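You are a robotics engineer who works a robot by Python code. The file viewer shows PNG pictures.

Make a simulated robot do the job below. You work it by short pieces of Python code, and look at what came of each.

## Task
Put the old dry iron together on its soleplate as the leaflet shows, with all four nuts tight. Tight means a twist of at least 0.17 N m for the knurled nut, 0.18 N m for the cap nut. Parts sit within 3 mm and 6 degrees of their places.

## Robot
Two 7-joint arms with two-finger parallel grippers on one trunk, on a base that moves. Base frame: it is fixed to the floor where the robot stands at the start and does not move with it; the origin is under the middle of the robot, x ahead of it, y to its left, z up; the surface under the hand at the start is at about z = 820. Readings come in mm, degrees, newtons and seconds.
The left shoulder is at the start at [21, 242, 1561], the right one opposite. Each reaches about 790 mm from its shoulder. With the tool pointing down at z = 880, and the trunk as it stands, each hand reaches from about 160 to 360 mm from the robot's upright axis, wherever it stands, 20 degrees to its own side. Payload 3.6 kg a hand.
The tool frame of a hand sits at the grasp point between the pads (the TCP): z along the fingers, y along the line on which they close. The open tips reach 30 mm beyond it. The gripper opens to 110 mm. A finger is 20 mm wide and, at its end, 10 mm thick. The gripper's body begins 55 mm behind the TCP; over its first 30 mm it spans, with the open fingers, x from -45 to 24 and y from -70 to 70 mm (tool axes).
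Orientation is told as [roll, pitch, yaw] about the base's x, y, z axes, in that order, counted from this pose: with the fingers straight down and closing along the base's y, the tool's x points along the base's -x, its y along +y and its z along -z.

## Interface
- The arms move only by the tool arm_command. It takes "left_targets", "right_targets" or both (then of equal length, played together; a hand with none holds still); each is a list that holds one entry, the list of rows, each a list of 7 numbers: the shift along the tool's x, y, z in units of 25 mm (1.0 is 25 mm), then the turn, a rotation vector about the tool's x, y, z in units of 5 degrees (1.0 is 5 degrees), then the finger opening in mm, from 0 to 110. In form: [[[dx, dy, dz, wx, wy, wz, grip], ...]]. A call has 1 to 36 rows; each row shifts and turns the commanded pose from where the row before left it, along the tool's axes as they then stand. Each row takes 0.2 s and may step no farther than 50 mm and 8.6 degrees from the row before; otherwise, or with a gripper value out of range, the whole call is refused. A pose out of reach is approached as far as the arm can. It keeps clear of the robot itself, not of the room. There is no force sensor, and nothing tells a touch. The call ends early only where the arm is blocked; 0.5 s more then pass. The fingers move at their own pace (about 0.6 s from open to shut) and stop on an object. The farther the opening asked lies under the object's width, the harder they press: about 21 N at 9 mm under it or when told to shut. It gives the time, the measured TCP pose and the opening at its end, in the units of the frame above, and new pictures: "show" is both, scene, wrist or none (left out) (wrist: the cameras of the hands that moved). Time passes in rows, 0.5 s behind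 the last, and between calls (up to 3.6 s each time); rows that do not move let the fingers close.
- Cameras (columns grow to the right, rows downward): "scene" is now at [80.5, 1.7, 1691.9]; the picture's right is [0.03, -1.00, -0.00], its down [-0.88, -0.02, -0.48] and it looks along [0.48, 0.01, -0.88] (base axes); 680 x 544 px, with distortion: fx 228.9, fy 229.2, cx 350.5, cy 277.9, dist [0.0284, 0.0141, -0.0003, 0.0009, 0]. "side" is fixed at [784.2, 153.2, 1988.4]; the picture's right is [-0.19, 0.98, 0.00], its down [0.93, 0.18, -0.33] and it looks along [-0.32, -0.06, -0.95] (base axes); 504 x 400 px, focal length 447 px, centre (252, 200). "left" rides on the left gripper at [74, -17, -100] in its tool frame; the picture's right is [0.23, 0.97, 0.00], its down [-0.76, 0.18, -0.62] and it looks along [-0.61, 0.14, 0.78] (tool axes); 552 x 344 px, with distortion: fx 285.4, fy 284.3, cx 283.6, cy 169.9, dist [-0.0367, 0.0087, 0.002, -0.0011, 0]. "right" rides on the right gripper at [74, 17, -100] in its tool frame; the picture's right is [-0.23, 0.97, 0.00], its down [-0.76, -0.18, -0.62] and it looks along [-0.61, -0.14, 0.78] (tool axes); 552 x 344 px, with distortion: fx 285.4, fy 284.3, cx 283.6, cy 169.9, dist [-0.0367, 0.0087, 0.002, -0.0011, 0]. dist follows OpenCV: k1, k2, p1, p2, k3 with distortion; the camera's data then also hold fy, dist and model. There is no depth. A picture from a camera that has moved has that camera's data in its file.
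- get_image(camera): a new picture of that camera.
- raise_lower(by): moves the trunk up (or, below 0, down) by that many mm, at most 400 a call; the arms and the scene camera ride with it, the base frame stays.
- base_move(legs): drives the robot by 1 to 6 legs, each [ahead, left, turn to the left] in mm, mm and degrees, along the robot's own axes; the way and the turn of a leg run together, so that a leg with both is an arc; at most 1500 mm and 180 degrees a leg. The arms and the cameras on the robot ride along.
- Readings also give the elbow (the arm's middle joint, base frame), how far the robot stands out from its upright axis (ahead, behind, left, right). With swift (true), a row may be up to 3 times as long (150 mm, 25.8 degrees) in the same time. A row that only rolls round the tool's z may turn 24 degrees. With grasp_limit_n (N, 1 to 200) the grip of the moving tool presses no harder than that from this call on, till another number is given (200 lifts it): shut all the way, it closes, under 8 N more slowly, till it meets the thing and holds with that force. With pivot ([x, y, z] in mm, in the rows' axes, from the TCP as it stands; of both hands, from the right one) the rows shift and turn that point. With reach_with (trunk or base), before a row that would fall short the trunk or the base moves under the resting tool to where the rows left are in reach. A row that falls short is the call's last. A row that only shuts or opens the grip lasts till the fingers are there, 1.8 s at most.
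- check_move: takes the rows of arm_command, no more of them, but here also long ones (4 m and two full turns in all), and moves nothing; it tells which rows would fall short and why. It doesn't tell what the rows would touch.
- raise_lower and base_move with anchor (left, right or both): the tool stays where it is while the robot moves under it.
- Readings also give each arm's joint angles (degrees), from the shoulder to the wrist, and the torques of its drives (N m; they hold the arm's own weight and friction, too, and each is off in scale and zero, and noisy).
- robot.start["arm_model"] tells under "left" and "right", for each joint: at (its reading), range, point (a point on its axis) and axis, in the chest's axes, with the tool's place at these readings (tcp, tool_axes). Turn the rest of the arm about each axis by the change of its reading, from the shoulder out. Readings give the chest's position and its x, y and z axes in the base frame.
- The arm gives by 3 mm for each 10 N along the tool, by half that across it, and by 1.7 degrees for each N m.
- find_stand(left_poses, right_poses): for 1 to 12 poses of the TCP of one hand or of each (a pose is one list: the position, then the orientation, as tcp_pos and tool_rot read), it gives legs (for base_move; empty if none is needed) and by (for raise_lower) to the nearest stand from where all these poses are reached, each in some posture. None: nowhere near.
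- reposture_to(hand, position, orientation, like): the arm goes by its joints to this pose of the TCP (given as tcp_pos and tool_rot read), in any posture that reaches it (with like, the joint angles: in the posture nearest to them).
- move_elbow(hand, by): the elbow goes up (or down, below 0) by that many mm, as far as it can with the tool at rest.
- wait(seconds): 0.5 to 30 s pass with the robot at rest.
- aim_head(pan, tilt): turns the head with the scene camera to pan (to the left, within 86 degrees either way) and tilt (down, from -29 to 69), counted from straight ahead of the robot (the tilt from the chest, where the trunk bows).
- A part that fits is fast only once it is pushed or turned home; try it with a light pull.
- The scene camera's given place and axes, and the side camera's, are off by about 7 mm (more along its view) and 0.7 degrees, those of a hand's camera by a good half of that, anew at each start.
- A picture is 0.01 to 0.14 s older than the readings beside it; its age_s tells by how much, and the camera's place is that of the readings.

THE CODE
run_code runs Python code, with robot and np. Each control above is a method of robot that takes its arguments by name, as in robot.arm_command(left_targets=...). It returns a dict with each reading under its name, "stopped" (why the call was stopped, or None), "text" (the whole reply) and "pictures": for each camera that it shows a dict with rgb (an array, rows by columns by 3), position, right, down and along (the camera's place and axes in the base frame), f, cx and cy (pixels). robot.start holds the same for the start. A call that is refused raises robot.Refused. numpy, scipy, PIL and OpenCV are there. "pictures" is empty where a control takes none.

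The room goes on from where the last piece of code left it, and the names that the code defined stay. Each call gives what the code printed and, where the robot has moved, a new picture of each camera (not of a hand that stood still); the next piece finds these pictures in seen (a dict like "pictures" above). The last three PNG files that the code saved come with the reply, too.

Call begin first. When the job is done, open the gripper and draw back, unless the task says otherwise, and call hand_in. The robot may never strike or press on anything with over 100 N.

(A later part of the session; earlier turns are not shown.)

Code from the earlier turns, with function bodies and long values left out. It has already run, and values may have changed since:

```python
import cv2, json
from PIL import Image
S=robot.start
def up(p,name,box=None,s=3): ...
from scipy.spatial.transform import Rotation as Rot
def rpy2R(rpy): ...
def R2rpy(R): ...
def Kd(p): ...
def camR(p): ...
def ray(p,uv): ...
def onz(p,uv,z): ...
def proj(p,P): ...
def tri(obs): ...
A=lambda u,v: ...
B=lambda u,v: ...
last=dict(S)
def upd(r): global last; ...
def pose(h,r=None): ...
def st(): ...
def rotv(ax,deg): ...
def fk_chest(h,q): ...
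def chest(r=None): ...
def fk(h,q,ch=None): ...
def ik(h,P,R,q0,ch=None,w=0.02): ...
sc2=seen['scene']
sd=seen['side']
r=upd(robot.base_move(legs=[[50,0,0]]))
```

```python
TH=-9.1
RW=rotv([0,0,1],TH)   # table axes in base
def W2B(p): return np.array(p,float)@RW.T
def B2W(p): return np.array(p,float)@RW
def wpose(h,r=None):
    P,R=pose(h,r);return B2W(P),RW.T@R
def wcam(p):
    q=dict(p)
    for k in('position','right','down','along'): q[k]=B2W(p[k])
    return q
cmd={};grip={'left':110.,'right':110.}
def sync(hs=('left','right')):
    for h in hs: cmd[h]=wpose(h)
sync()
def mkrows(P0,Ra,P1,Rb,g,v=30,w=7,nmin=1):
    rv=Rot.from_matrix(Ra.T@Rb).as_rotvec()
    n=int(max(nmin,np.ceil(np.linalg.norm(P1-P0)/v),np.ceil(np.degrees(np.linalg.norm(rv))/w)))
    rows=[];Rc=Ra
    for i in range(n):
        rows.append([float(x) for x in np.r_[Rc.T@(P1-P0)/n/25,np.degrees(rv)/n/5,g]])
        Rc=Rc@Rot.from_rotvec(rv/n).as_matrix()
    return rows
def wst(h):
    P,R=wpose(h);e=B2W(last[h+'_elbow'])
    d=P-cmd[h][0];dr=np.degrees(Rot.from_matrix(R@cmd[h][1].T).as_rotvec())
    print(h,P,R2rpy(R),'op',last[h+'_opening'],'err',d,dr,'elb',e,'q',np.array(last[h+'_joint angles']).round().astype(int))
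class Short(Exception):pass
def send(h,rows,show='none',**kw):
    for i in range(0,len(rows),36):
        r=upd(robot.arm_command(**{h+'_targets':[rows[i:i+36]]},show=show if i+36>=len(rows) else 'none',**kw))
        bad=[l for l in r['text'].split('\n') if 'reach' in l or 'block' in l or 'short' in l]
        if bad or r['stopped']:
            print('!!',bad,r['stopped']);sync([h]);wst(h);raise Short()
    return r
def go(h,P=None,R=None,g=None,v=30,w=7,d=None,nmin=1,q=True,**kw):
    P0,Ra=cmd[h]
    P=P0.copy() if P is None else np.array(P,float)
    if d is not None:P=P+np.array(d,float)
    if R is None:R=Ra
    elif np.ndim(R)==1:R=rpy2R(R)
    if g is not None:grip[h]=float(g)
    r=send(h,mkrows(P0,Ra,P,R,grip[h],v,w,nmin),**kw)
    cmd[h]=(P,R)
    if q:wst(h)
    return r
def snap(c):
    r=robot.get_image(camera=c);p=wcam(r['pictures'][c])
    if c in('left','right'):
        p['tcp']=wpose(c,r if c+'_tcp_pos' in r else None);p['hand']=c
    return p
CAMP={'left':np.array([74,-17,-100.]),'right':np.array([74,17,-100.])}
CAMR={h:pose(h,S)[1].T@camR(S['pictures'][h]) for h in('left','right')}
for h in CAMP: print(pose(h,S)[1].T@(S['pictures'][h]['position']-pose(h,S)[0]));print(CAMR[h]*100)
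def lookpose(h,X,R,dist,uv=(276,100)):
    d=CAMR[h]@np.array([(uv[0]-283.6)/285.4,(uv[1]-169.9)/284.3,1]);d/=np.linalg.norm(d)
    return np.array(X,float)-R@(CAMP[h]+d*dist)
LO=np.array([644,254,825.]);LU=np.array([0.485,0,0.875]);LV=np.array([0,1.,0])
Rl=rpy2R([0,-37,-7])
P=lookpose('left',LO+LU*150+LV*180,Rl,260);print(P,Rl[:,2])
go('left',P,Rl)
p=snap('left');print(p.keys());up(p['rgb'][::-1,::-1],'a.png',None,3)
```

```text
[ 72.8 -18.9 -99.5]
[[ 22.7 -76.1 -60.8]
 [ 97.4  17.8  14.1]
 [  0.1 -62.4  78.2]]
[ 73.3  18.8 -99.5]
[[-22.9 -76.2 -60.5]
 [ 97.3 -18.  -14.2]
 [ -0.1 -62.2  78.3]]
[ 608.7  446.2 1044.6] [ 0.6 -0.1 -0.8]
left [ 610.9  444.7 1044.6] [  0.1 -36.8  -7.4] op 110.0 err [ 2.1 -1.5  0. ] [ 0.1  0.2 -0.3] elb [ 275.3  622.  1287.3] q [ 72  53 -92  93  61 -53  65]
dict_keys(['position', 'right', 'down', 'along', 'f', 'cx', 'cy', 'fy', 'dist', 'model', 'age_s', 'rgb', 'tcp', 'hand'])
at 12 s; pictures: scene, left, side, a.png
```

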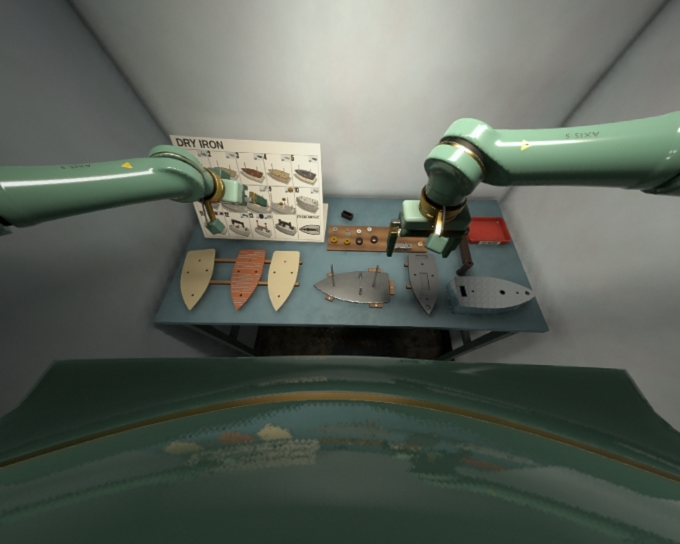

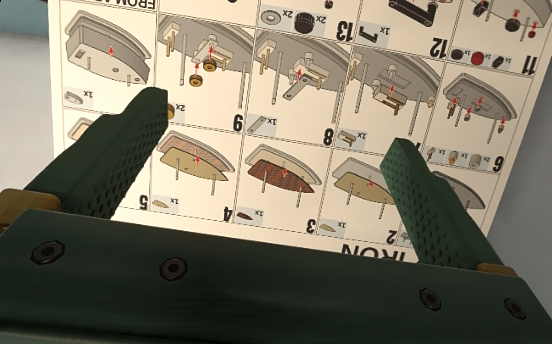

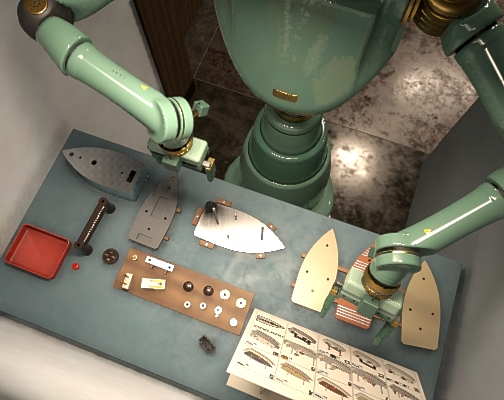

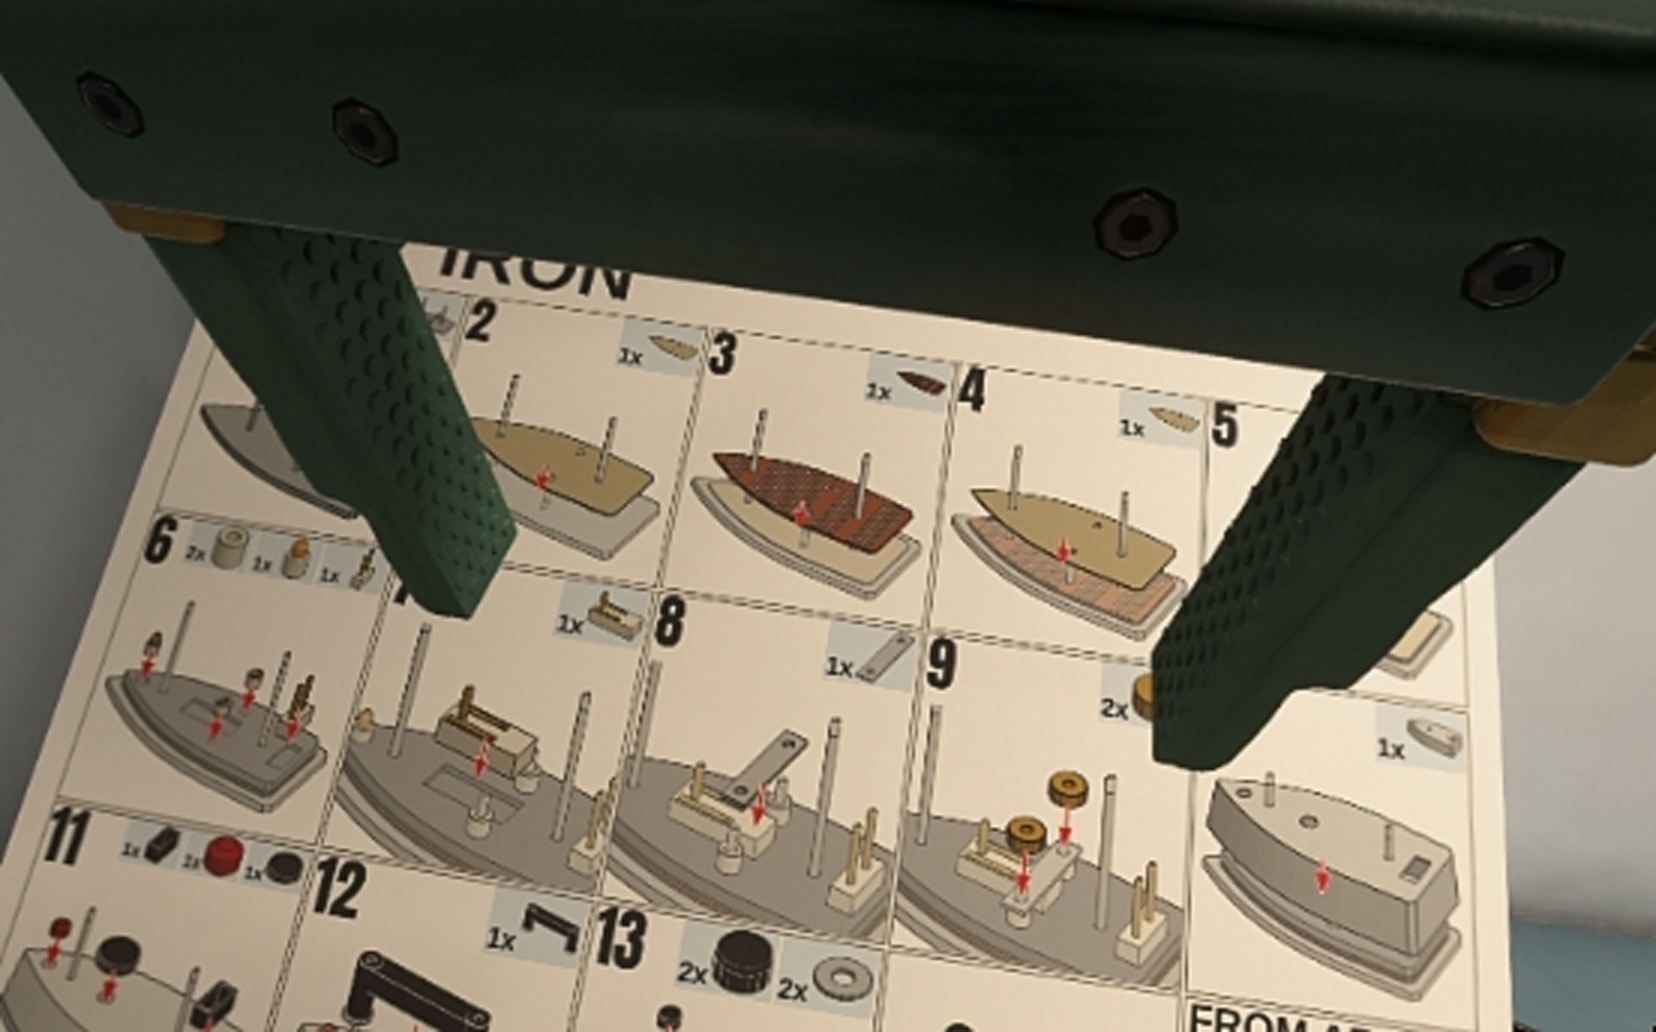

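```python
upd(robot.move_elbow(hand='left',by=-110));sync(['left']);wst('left')
def ortho(p,O,ex,ey,w,h,res):
    xs,ys=np.meshgrid(np.arange(0,w,res),np.arange(0,h,res))
    X=O+xs[...,None]*ex+ys[...,None]*ey
    uv=proj(p,X.reshape(-1,3)).reshape(xs.shape+(2,)).astype(np.float32)
    return cv2.remap(p['rgb'],uv[...,0],uv[...,1],cv2.INTER_CUBIC)
leaf={}
def viewleaf(a,b,dist=195,yaw=-7):
    X=LO+LU*b+LV*a;R=rpy2R([0,-37,yaw])
    go('left',lookpose('left',X,R,dist),R)
    leaf[a,b]=snap('left')
    return ortho(leaf[a,b],X+LV*85+LU*55,-LV,-LU,170,110,0.17)
ims=[viewleaf(200,135),viewleaf(90,135),viewleaf(90,55),viewleaf(200,55)]
Image.fromarray(np.vstack(ims[:2])).save('a.png');Image.fromarray(np.vstack(ims[2:])).save('b.png')
```

```text
left [ 611.4  444.4 1042.9] [ -0.  -36.8  -7.3] op 110.0 err [0. 0. 0.] [0. 0. 0.] elb [ 243.1  592.8 1183.7] q [ 40  44 -44  93  59 -73  49]
left [655.7 466.4 999.8] [  0.1 -37.2  -6.8] op 110.0 err [-2.9  2.6 -0.7] [ 0.1 -0.2  0.3] elb [ 266.5  564.5 1180.4] q [ 43  37 -45  74  57 -62  36]
left [656.8 355.9 999.2] [  0.3 -37.1  -6.8] op 110.0 err [-1.8  2.1 -1.3] [ 0.2 -0.1  0.4] elb [ 288.   506.2 1157.1] q [ 44  26 -48  76  47 -70  50]
left [618.9 354.9 930.4] [  0.2 -37.1  -6.8] op 110.0 err [-0.9  1.2 -0.1] [ 0.1 -0.1  0.3] elb [ 255.9  509.2 1131.9] q [ 36  26 -49  76  38 -61  51]
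left [617.1 465.7 930.7] [  0.1 -37.2  -6.8] op 110.0 err [-2.6  1.9  0.2] [ 0.1 -0.2  0.3] elb [ 239.2  571.2 1158.1] q [ 36  38 -48  73  50 -50  37]
at 19 s; pictures: scene, left, side, a.png, b.png
```

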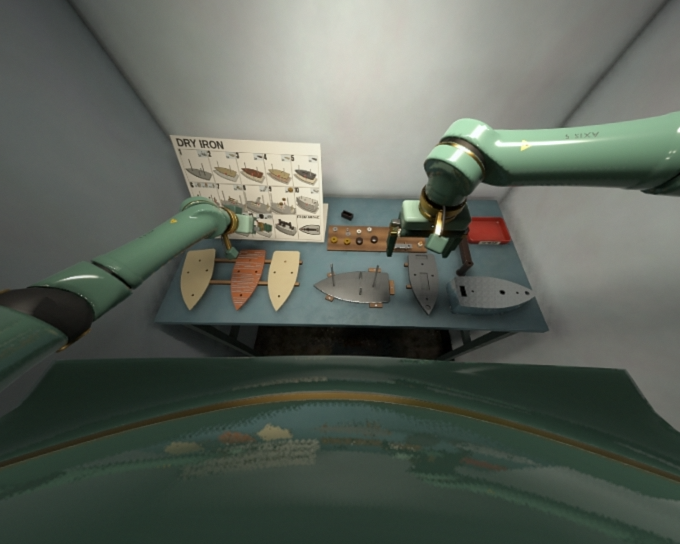

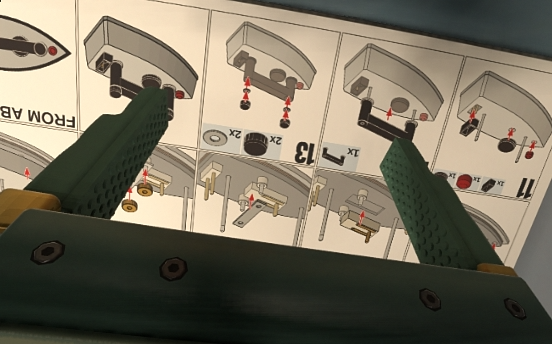

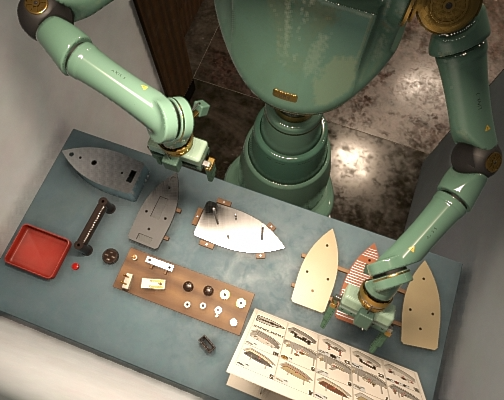

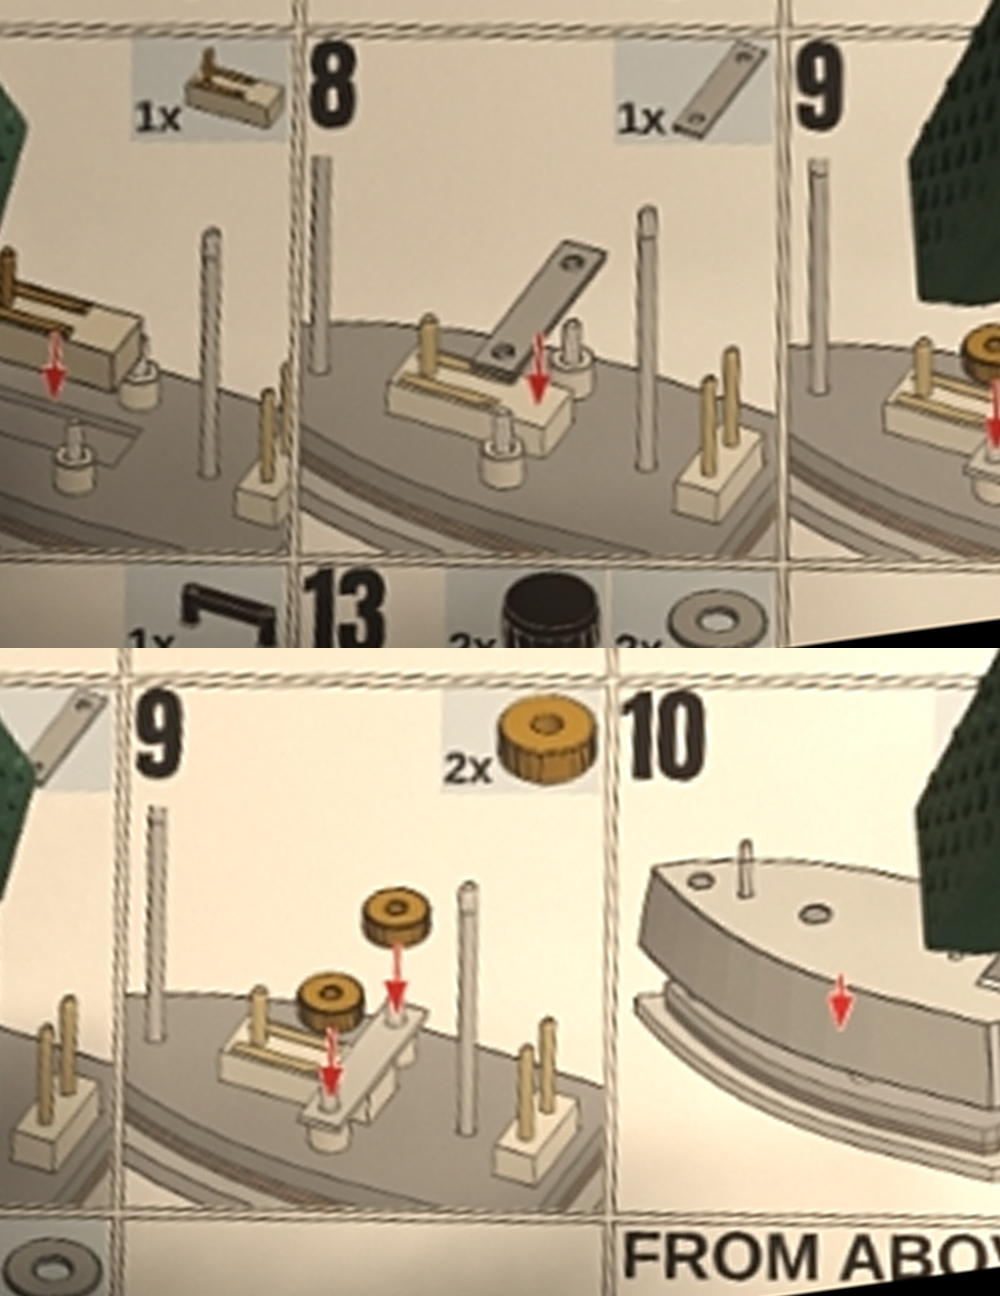

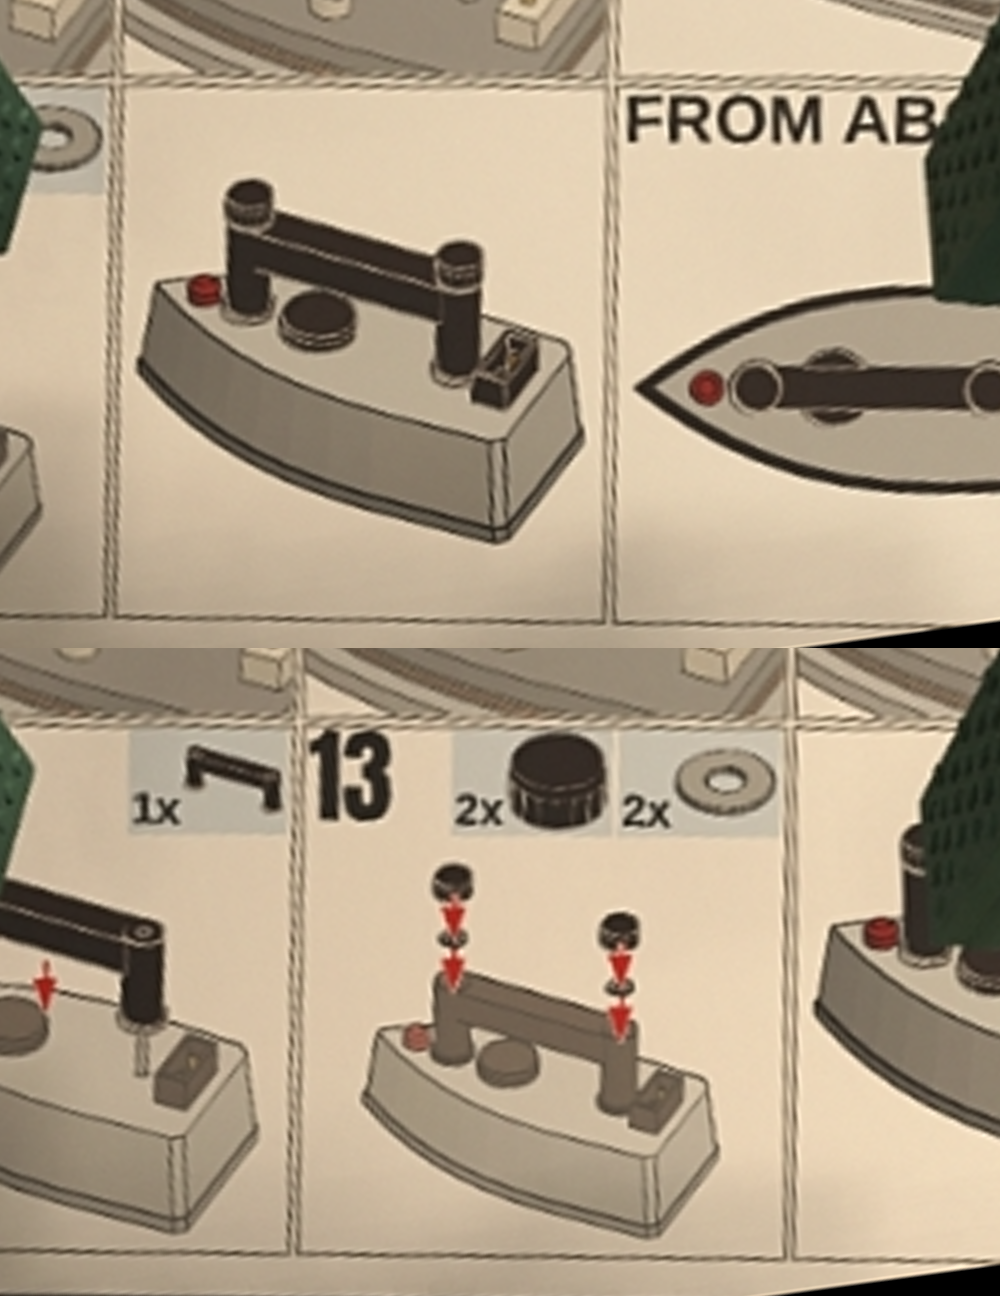

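```python
ims=[viewleaf(290,55),viewleaf(360,55,yaw=0),viewleaf(360,140,yaw=0),viewleaf(290,140),viewleaf(300,225),viewleaf(180,225),viewleaf(60,225),viewleaf(40,135),viewleaf(40,55)]
Image.fromarray(np.vstack([np.hstack(ims[:2][::-1]),np.hstack(ims[2:4])])).save('a.png')
Image.fromarray(np.vstack([np.hstack(ims[4:6]),np.hstack(ims[6:8])])).save('b.png')
Image.fromarray(ims[8]).save('c.png')
```

```text
left [615.9 554.4 932.7] [  0.1 -37.2  -6.7] op 110.0 err [-3.9  0.6  2.2] [ 0.1 -0.2  0.4] elb [ 230.6  596.1 1180.4] q [ 37  45 -48  65  64 -42  18]
left [615.8 619.2 930.7] [ -0.2 -37.    0.3] op 110.0 err [-3.1  1.7  0.2] [-0.2 -0.   0.2] elb [ 232.3  600.  1188.5] q [ 38  46 -46  57  69 -40  14]
left [ 655.4  618.9 1004.3] [ -0.1 -37.    0.3] op 110.0 err [-4.8  1.5 -0.6] [-0.1 -0.   0.2] elb [ 259.3  598.4 1214.3] q [ 47  46 -45  57  73 -52  16]
left [ 657.4  556.1 1005.5] [  0.1 -37.   -6.5] op 110.0 err [-3.6  2.3  0.6] [ 0.1 -0.   0.6] elb [ 263.5  596.9 1208. ] q [ 47  45 -49  65  71 -53  20]
left [ 700.3  563.3 1078.7] [  0.  -36.9  -6.5] op 110.0 err [-1.9 -0.5 -0.6] [0.  0.1 0.5] elb [ 296.3  582.2 1238.8] q [ 58  41 -47  57  77 -64  16]
left [ 699.4  443.7 1082.4] [  0.2 -36.9  -6.5] op 110.0 err [-2.8 -0.   3.1] [0.2 0.1 0.6] elb [ 312.3  551.2 1224.6] q [ 58  35 -51  70  65 -70  40]
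left [ 702.2  324.6 1081.2] [  0.1 -36.9  -6.4] op 110.0 err [-0.   0.9  1.9] [0.1 0.1 0.7] elb [ 339.2  483.6 1216.6] q [ 60  22 -56  69  57 -76  54]
left [ 657.8  304.7 1000.5] [  0.1 -36.9  -6.5] op 110.0 err [-0.8  0.9 -0. ] [0.1 0.1 0.6] elb [ 309.3  484.1 1175.9] q [ 50  23 -59  74  46 -70  60]
left [618.9 305.4 931.6] [  0.1 -36.9  -6.3] op 110.0 err [-0.9  1.7  1.1] [0.1 0.1 0.8] elb [ 280.   489.7 1147.7] q [ 43  24 -62  74  37 -62  64]
at 30 s; pictures: scene, left, side, a.png, b.png, c.png
```

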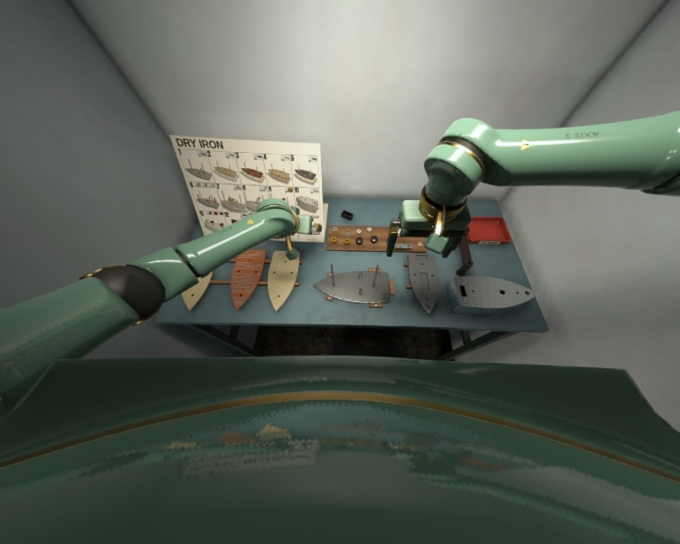

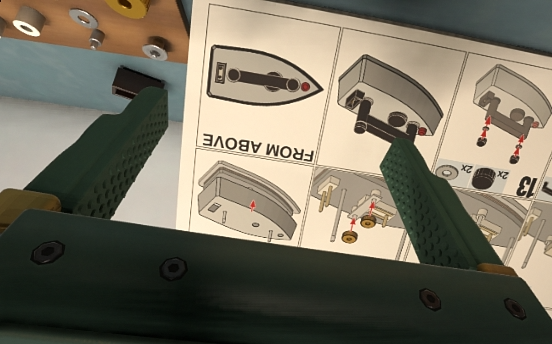

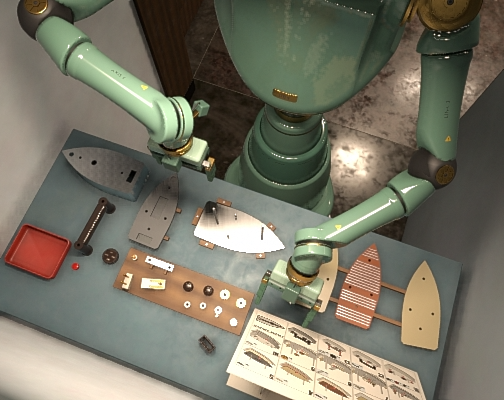

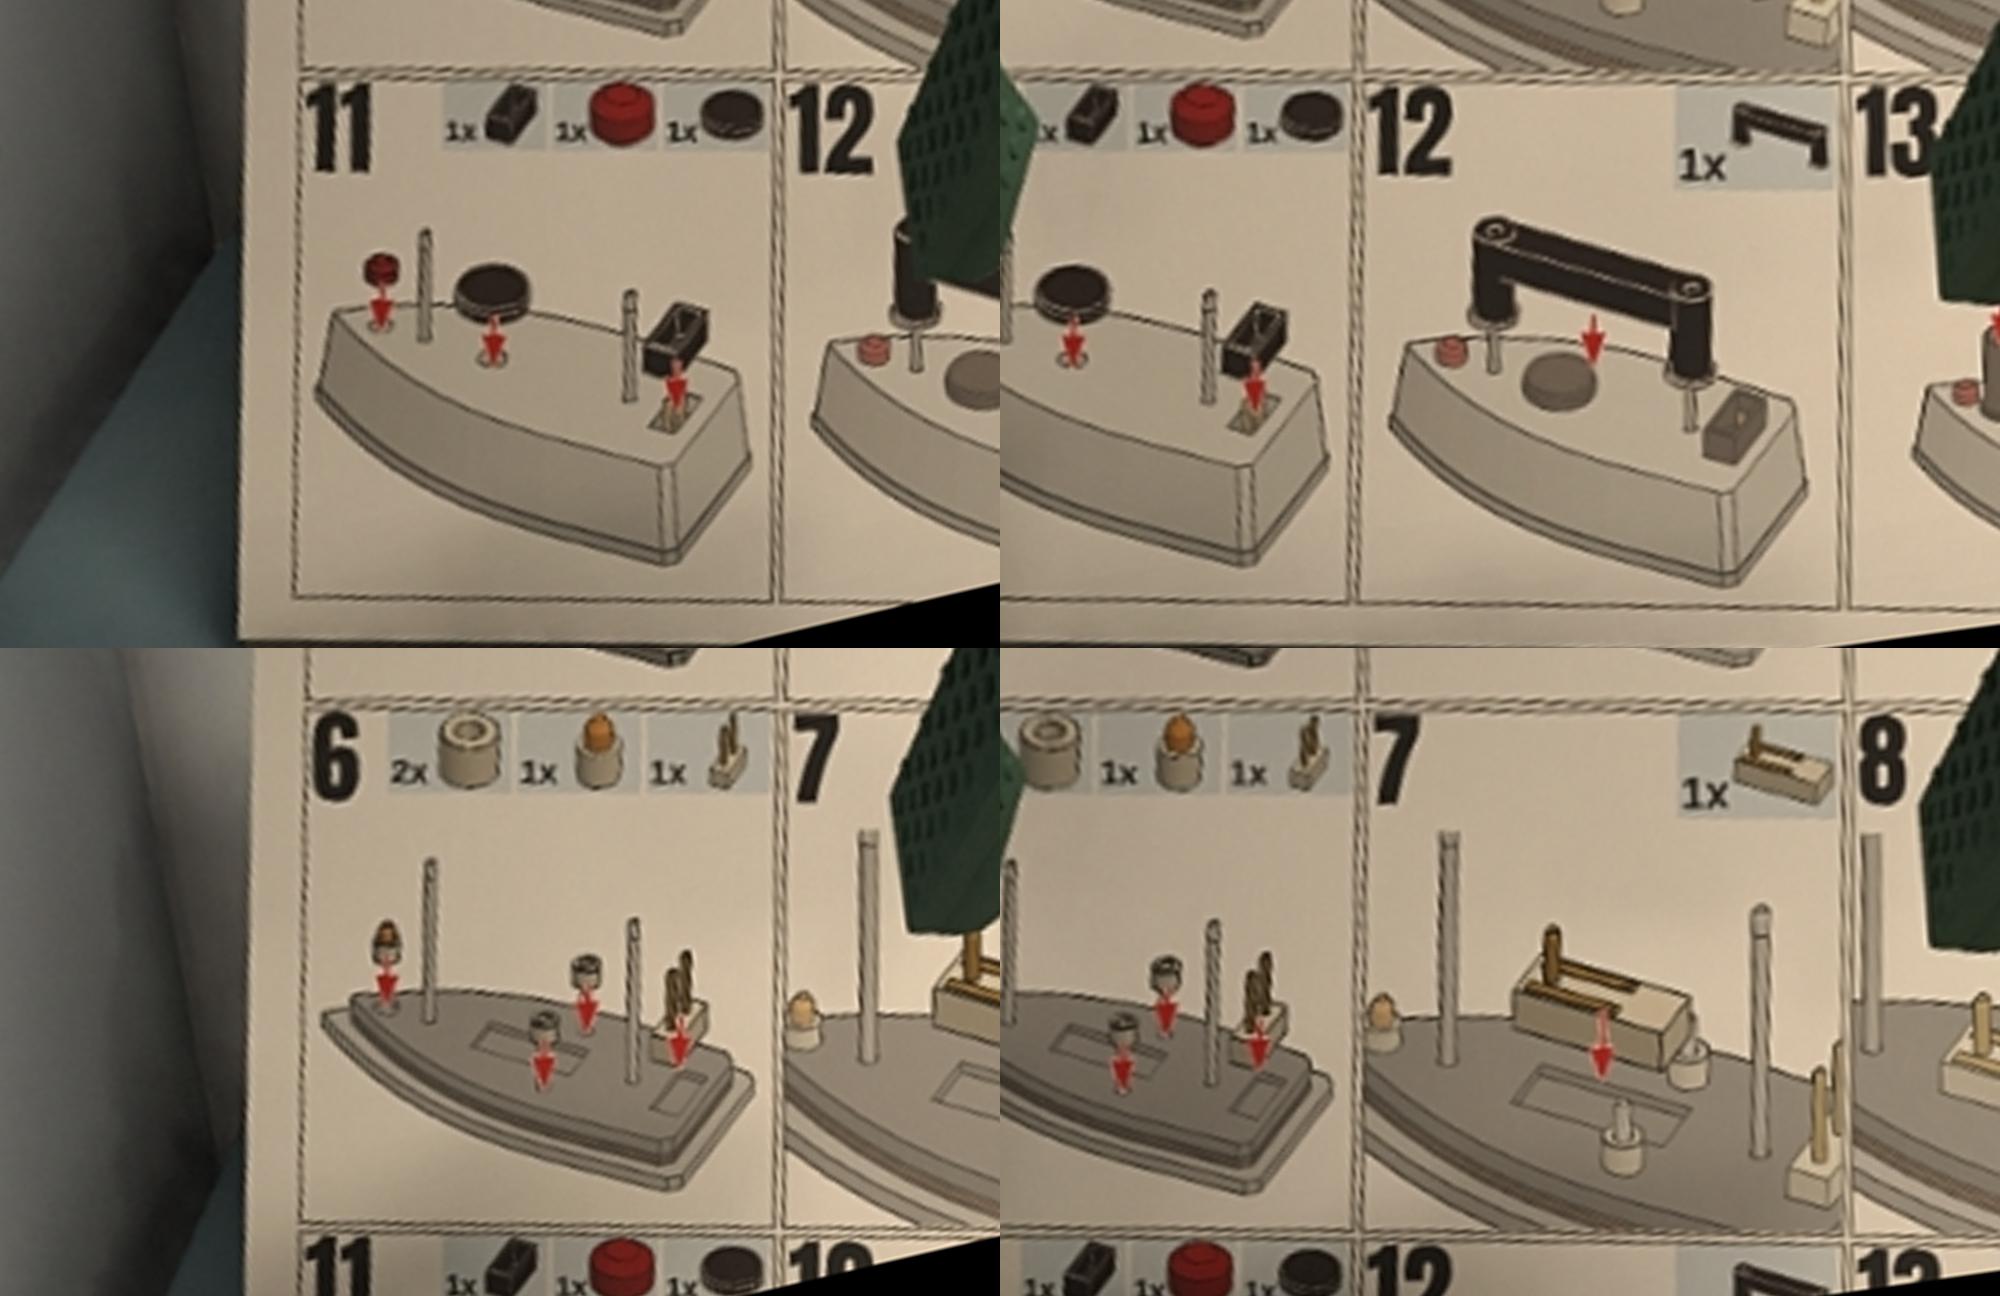

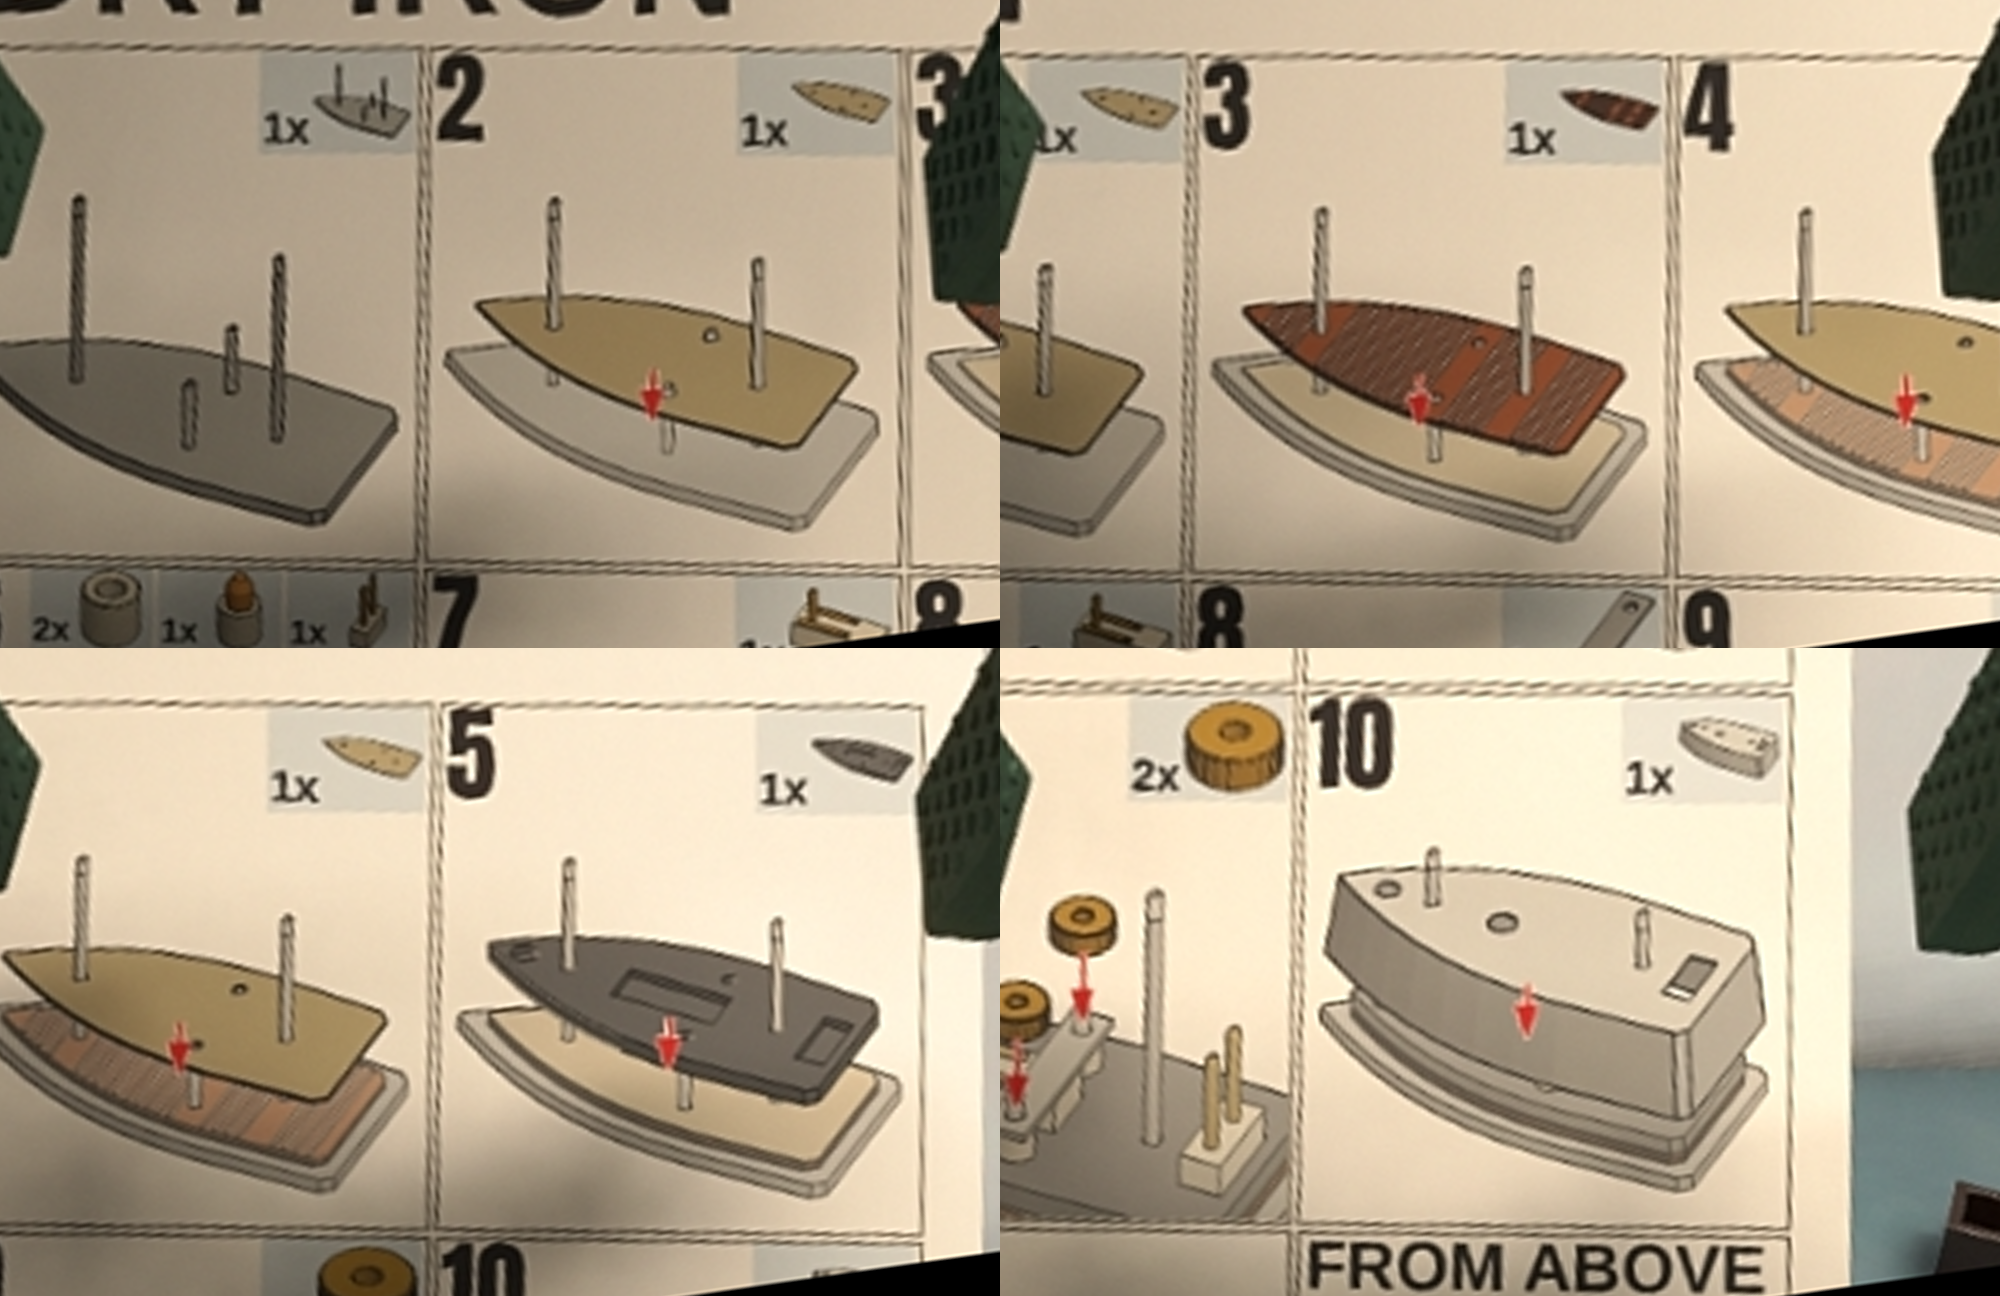

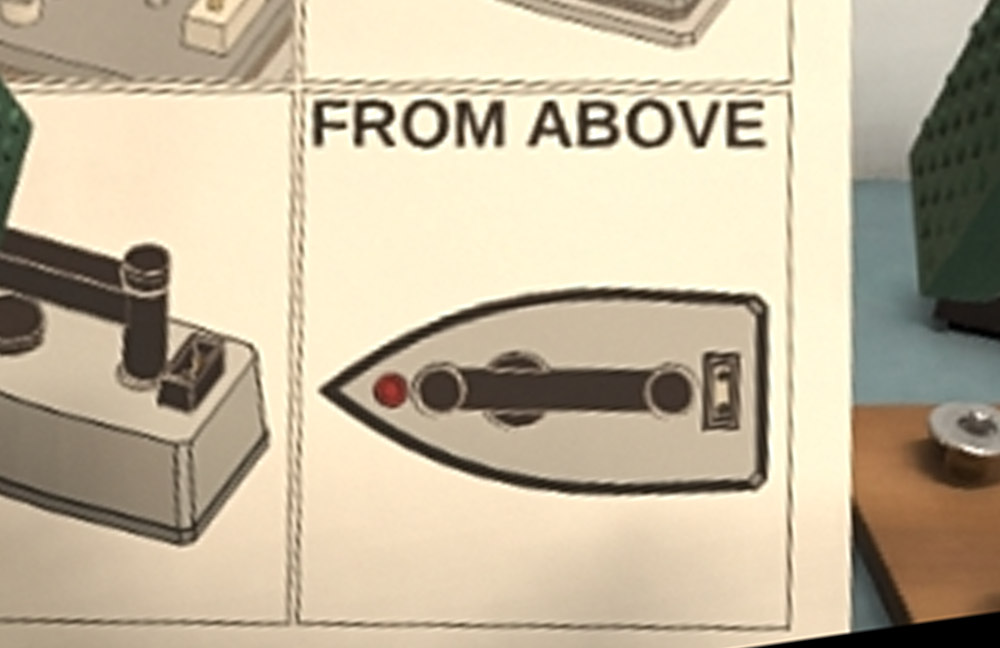

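```python
views={'left':[],'right':[]}
def look(h,X,rpy,dist,uv=(276,100),**kw):
    R=rpy2R(rpy);P=lookpose(h,X,R,dist,uv)
    go(h,P,R,**kw);p=snap(h);views[h].append(p);return p
def show(p,name='a.png',s=3,box=None,rot=True):
    im=p['rgb']
    if box: im=im[box[1]:box[3],box[0]:box[2]]
    up(im,name,None,s)
go('left',[580,305,1010])
p=look('left',[650,190,835],[0,0,0],230);show(p,'a.png')
p=look('left',[650,190,835],[0,-25,-20],220);show(p,'b.png')
```

```text
left [ 579.5  305.1 1011.1] [  0.  -37.3  -6.4] op 110.0 err [-0.5  0.1  1.1] [-0.  -0.3  0.6] elb [ 271.6  536.1 1159.5] q [ 42  32 -58  98  45 -82  73]
!! ['left hand out of reach, approached as far as the arm can: row 6 (row 6: the arm is stretched; short by 18.0 mm and 5.0 degrees)'] None
left [622.6 206.5 951.5] [-0.3 -4.7 -0.4] op 110.0 err [0. 0. 0.] [0. 0. 0.] elb [ 354.4  316.  1234.6] q [ 64 -10 -56  20  68 -85  52]
Traceback (most recent call last):
  File "code11", line 11, in <module>
    p=look('left',[650,190,835],[0,0,0],230);show(p,'a.png')
  File "code11", line 5, in look
    go(h,P,R,**kw);p=snap(h);views[h].append(p);return p
    ~~^^^^^^^^^^^^
  File "code8", line 43, in go
    r=send(h,mkrows(P0,Ra,P,R,grip[h],v,w,nmin),**kw)
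  File "code8", line 34, in send
    print('!!',bad,r['stopped']);sync([h]);wst(h);raise Short()
                                                  ^^^^^^^^^^^^^
Short
at 33 s; pictures: scene, left, side
```

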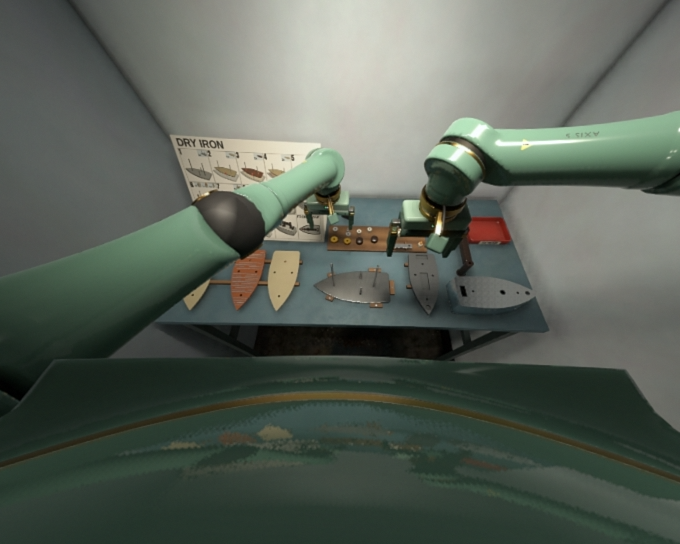

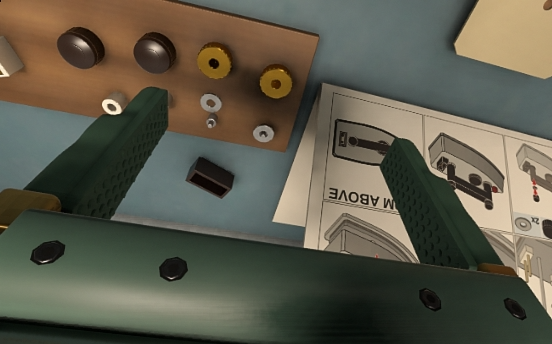

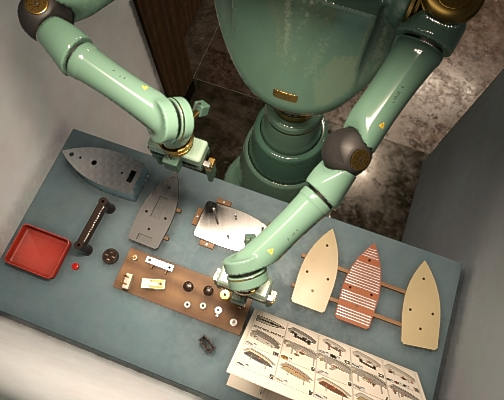

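```python
def chesttri(obs):
    o=[]
    for c,hd,uv in obs:
        C=rotv([0,0,1],hd)@rotv([0,1,0],2.05)
        q=dict(sd)
        q['position']=(sd['position']-c)@C
        for k in('right','down','along'):q[k]=sd[k]@C
        o.append((q,uv))
    return tri(o)
print(chesttri([(np.array([13.2,.5,1364.3]),0,(241,63.3)),(np.array([81.1,138.2,1363.5]),-9.2,(284,95))]))
p=snap('left');views['left'].append(p);show(p,'a.png',6,(60,0,320,210))
up(seen['side'],'b.png',(190,0,420,260),4)
```

```text
(array([ 135.8,   -2.5, -284.4]), [0.2, 0.2])
at 33 s; pictures: a.png, b.png
```

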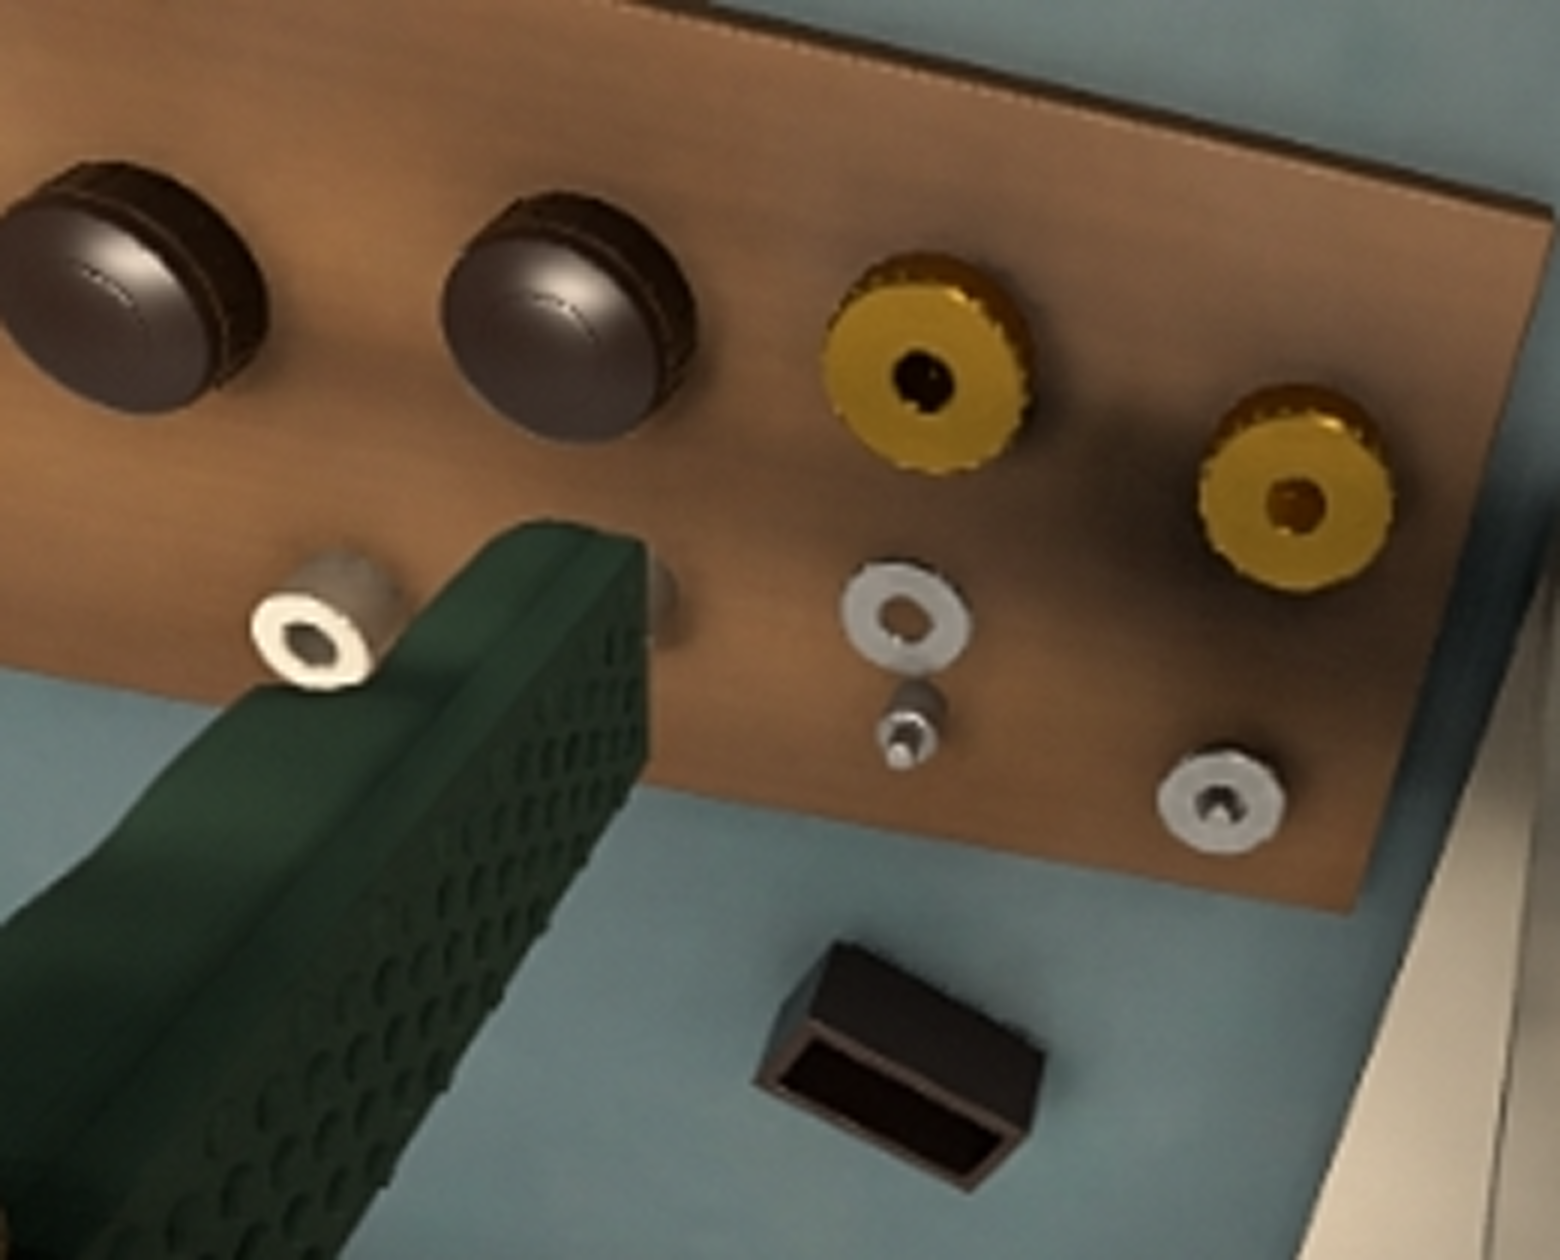

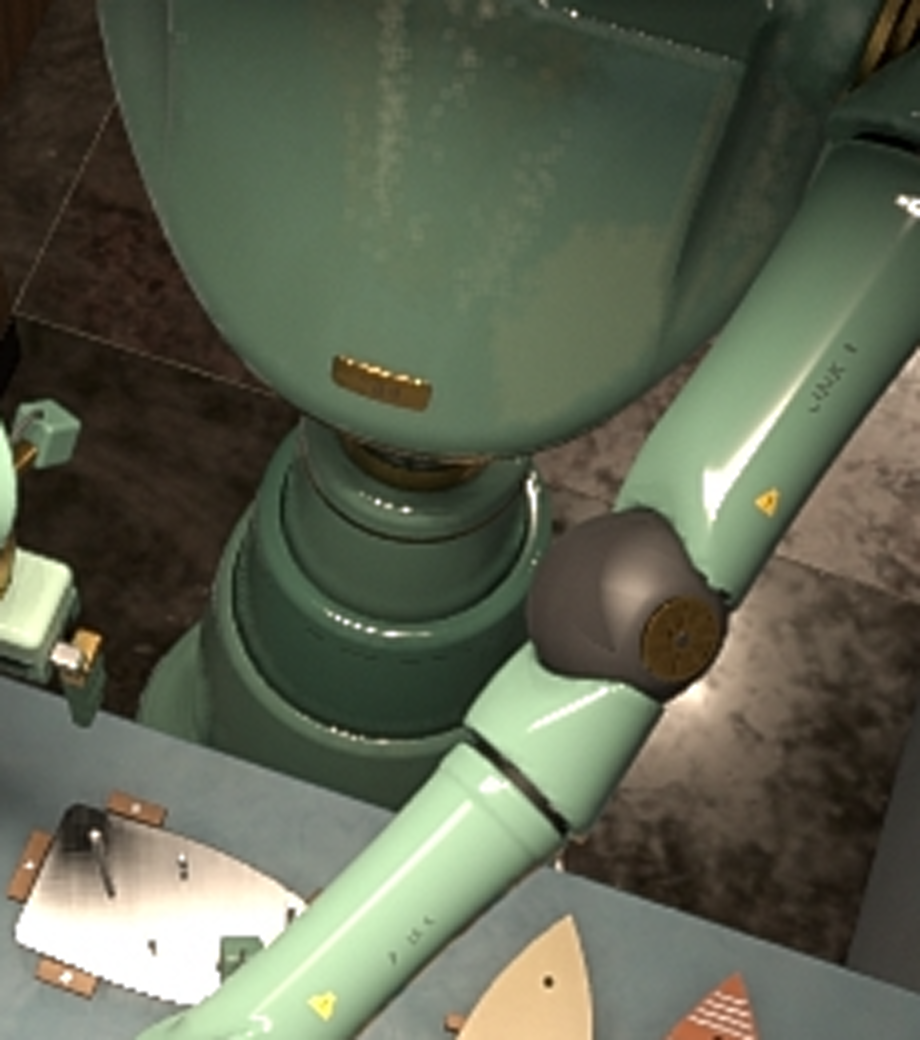

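```python
go('left',[440,400,1080],[0,0,0])
upd(robot.move_elbow(hand='right',by=-60))
upd(robot.base_move(legs=[[115,0,0]]));sync();wst('left');wst('right')
r=upd(robot.raise_lower(by=-100));sync();wst('left');wst('right');st()
```

```text
left [ 438.7  398.7 1080.4] [-0.2 -0.4 -0.2] op 110.0 err [-1.3 -1.3  0.4] [-0.2 -0.4 -0.2] elb [ 247.1  611.9 1220.7] q [  47   50  -52  116  110 -127   99]
left [ 553.8  398.1 1080.2] [-0.1 -0.1 -0.3] op 110.0 err [0. 0. 0.] [0. 0. 0.] elb [ 361.1  614.8 1221.4] q [  48   50  -52  116  111 -128   99]
right [ 544.     0.  1095.7] [ 0.1  0.1 -0.1] op 110.0 err [0. 0. 0.] [0. 0. 0.] elb [ 438.4 -269.5 1281.9] q [  73   40  -82  115 -142  113 -143]
left [551.3 397.3 981.9] [-0.1 -0.2 -0.3] op 110.0 err [0. 0. 0.] [0. 0. 0.] elb [ 387.   636.3 1180.5] q [  68   57  -76  120  108 -108   96]
right [542.8  -1.4 996.2] [ 0.1  0.  -0.1] op 110.0 err [0. 0. 0.] [0. 0. 0.] elb [ 464.6 -271.  1243.1] q [  92   40 -101  120 -128   96 -129]
left [607.2, 305.1, 981.9] [-0.1, -0.2, -9.4] 110.0 [68.1, 57.2, -75.8, 119.9, 107.8, -108.5, 95.7] elb [482.8, 567.1, 1180.5]
right [535.8, -87.2, 996.2] [0.1, 0.0, -9.2] 110.0 [91.7, 40.5, -101.1, 119.5, -127.7, 95.5, -128.7] elb [415.9, -341.1, 1243.1]
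t 40.1 base [182.0, 122.8, -9.4] chest [213.2, 116.9, 1264.6] [0.9835, -0.159, -0.0867] [-377.0, 386.0] [445.0, 325.0, 557.0, 489.0]
at 40 s; pictures: scene, right, left, side
```

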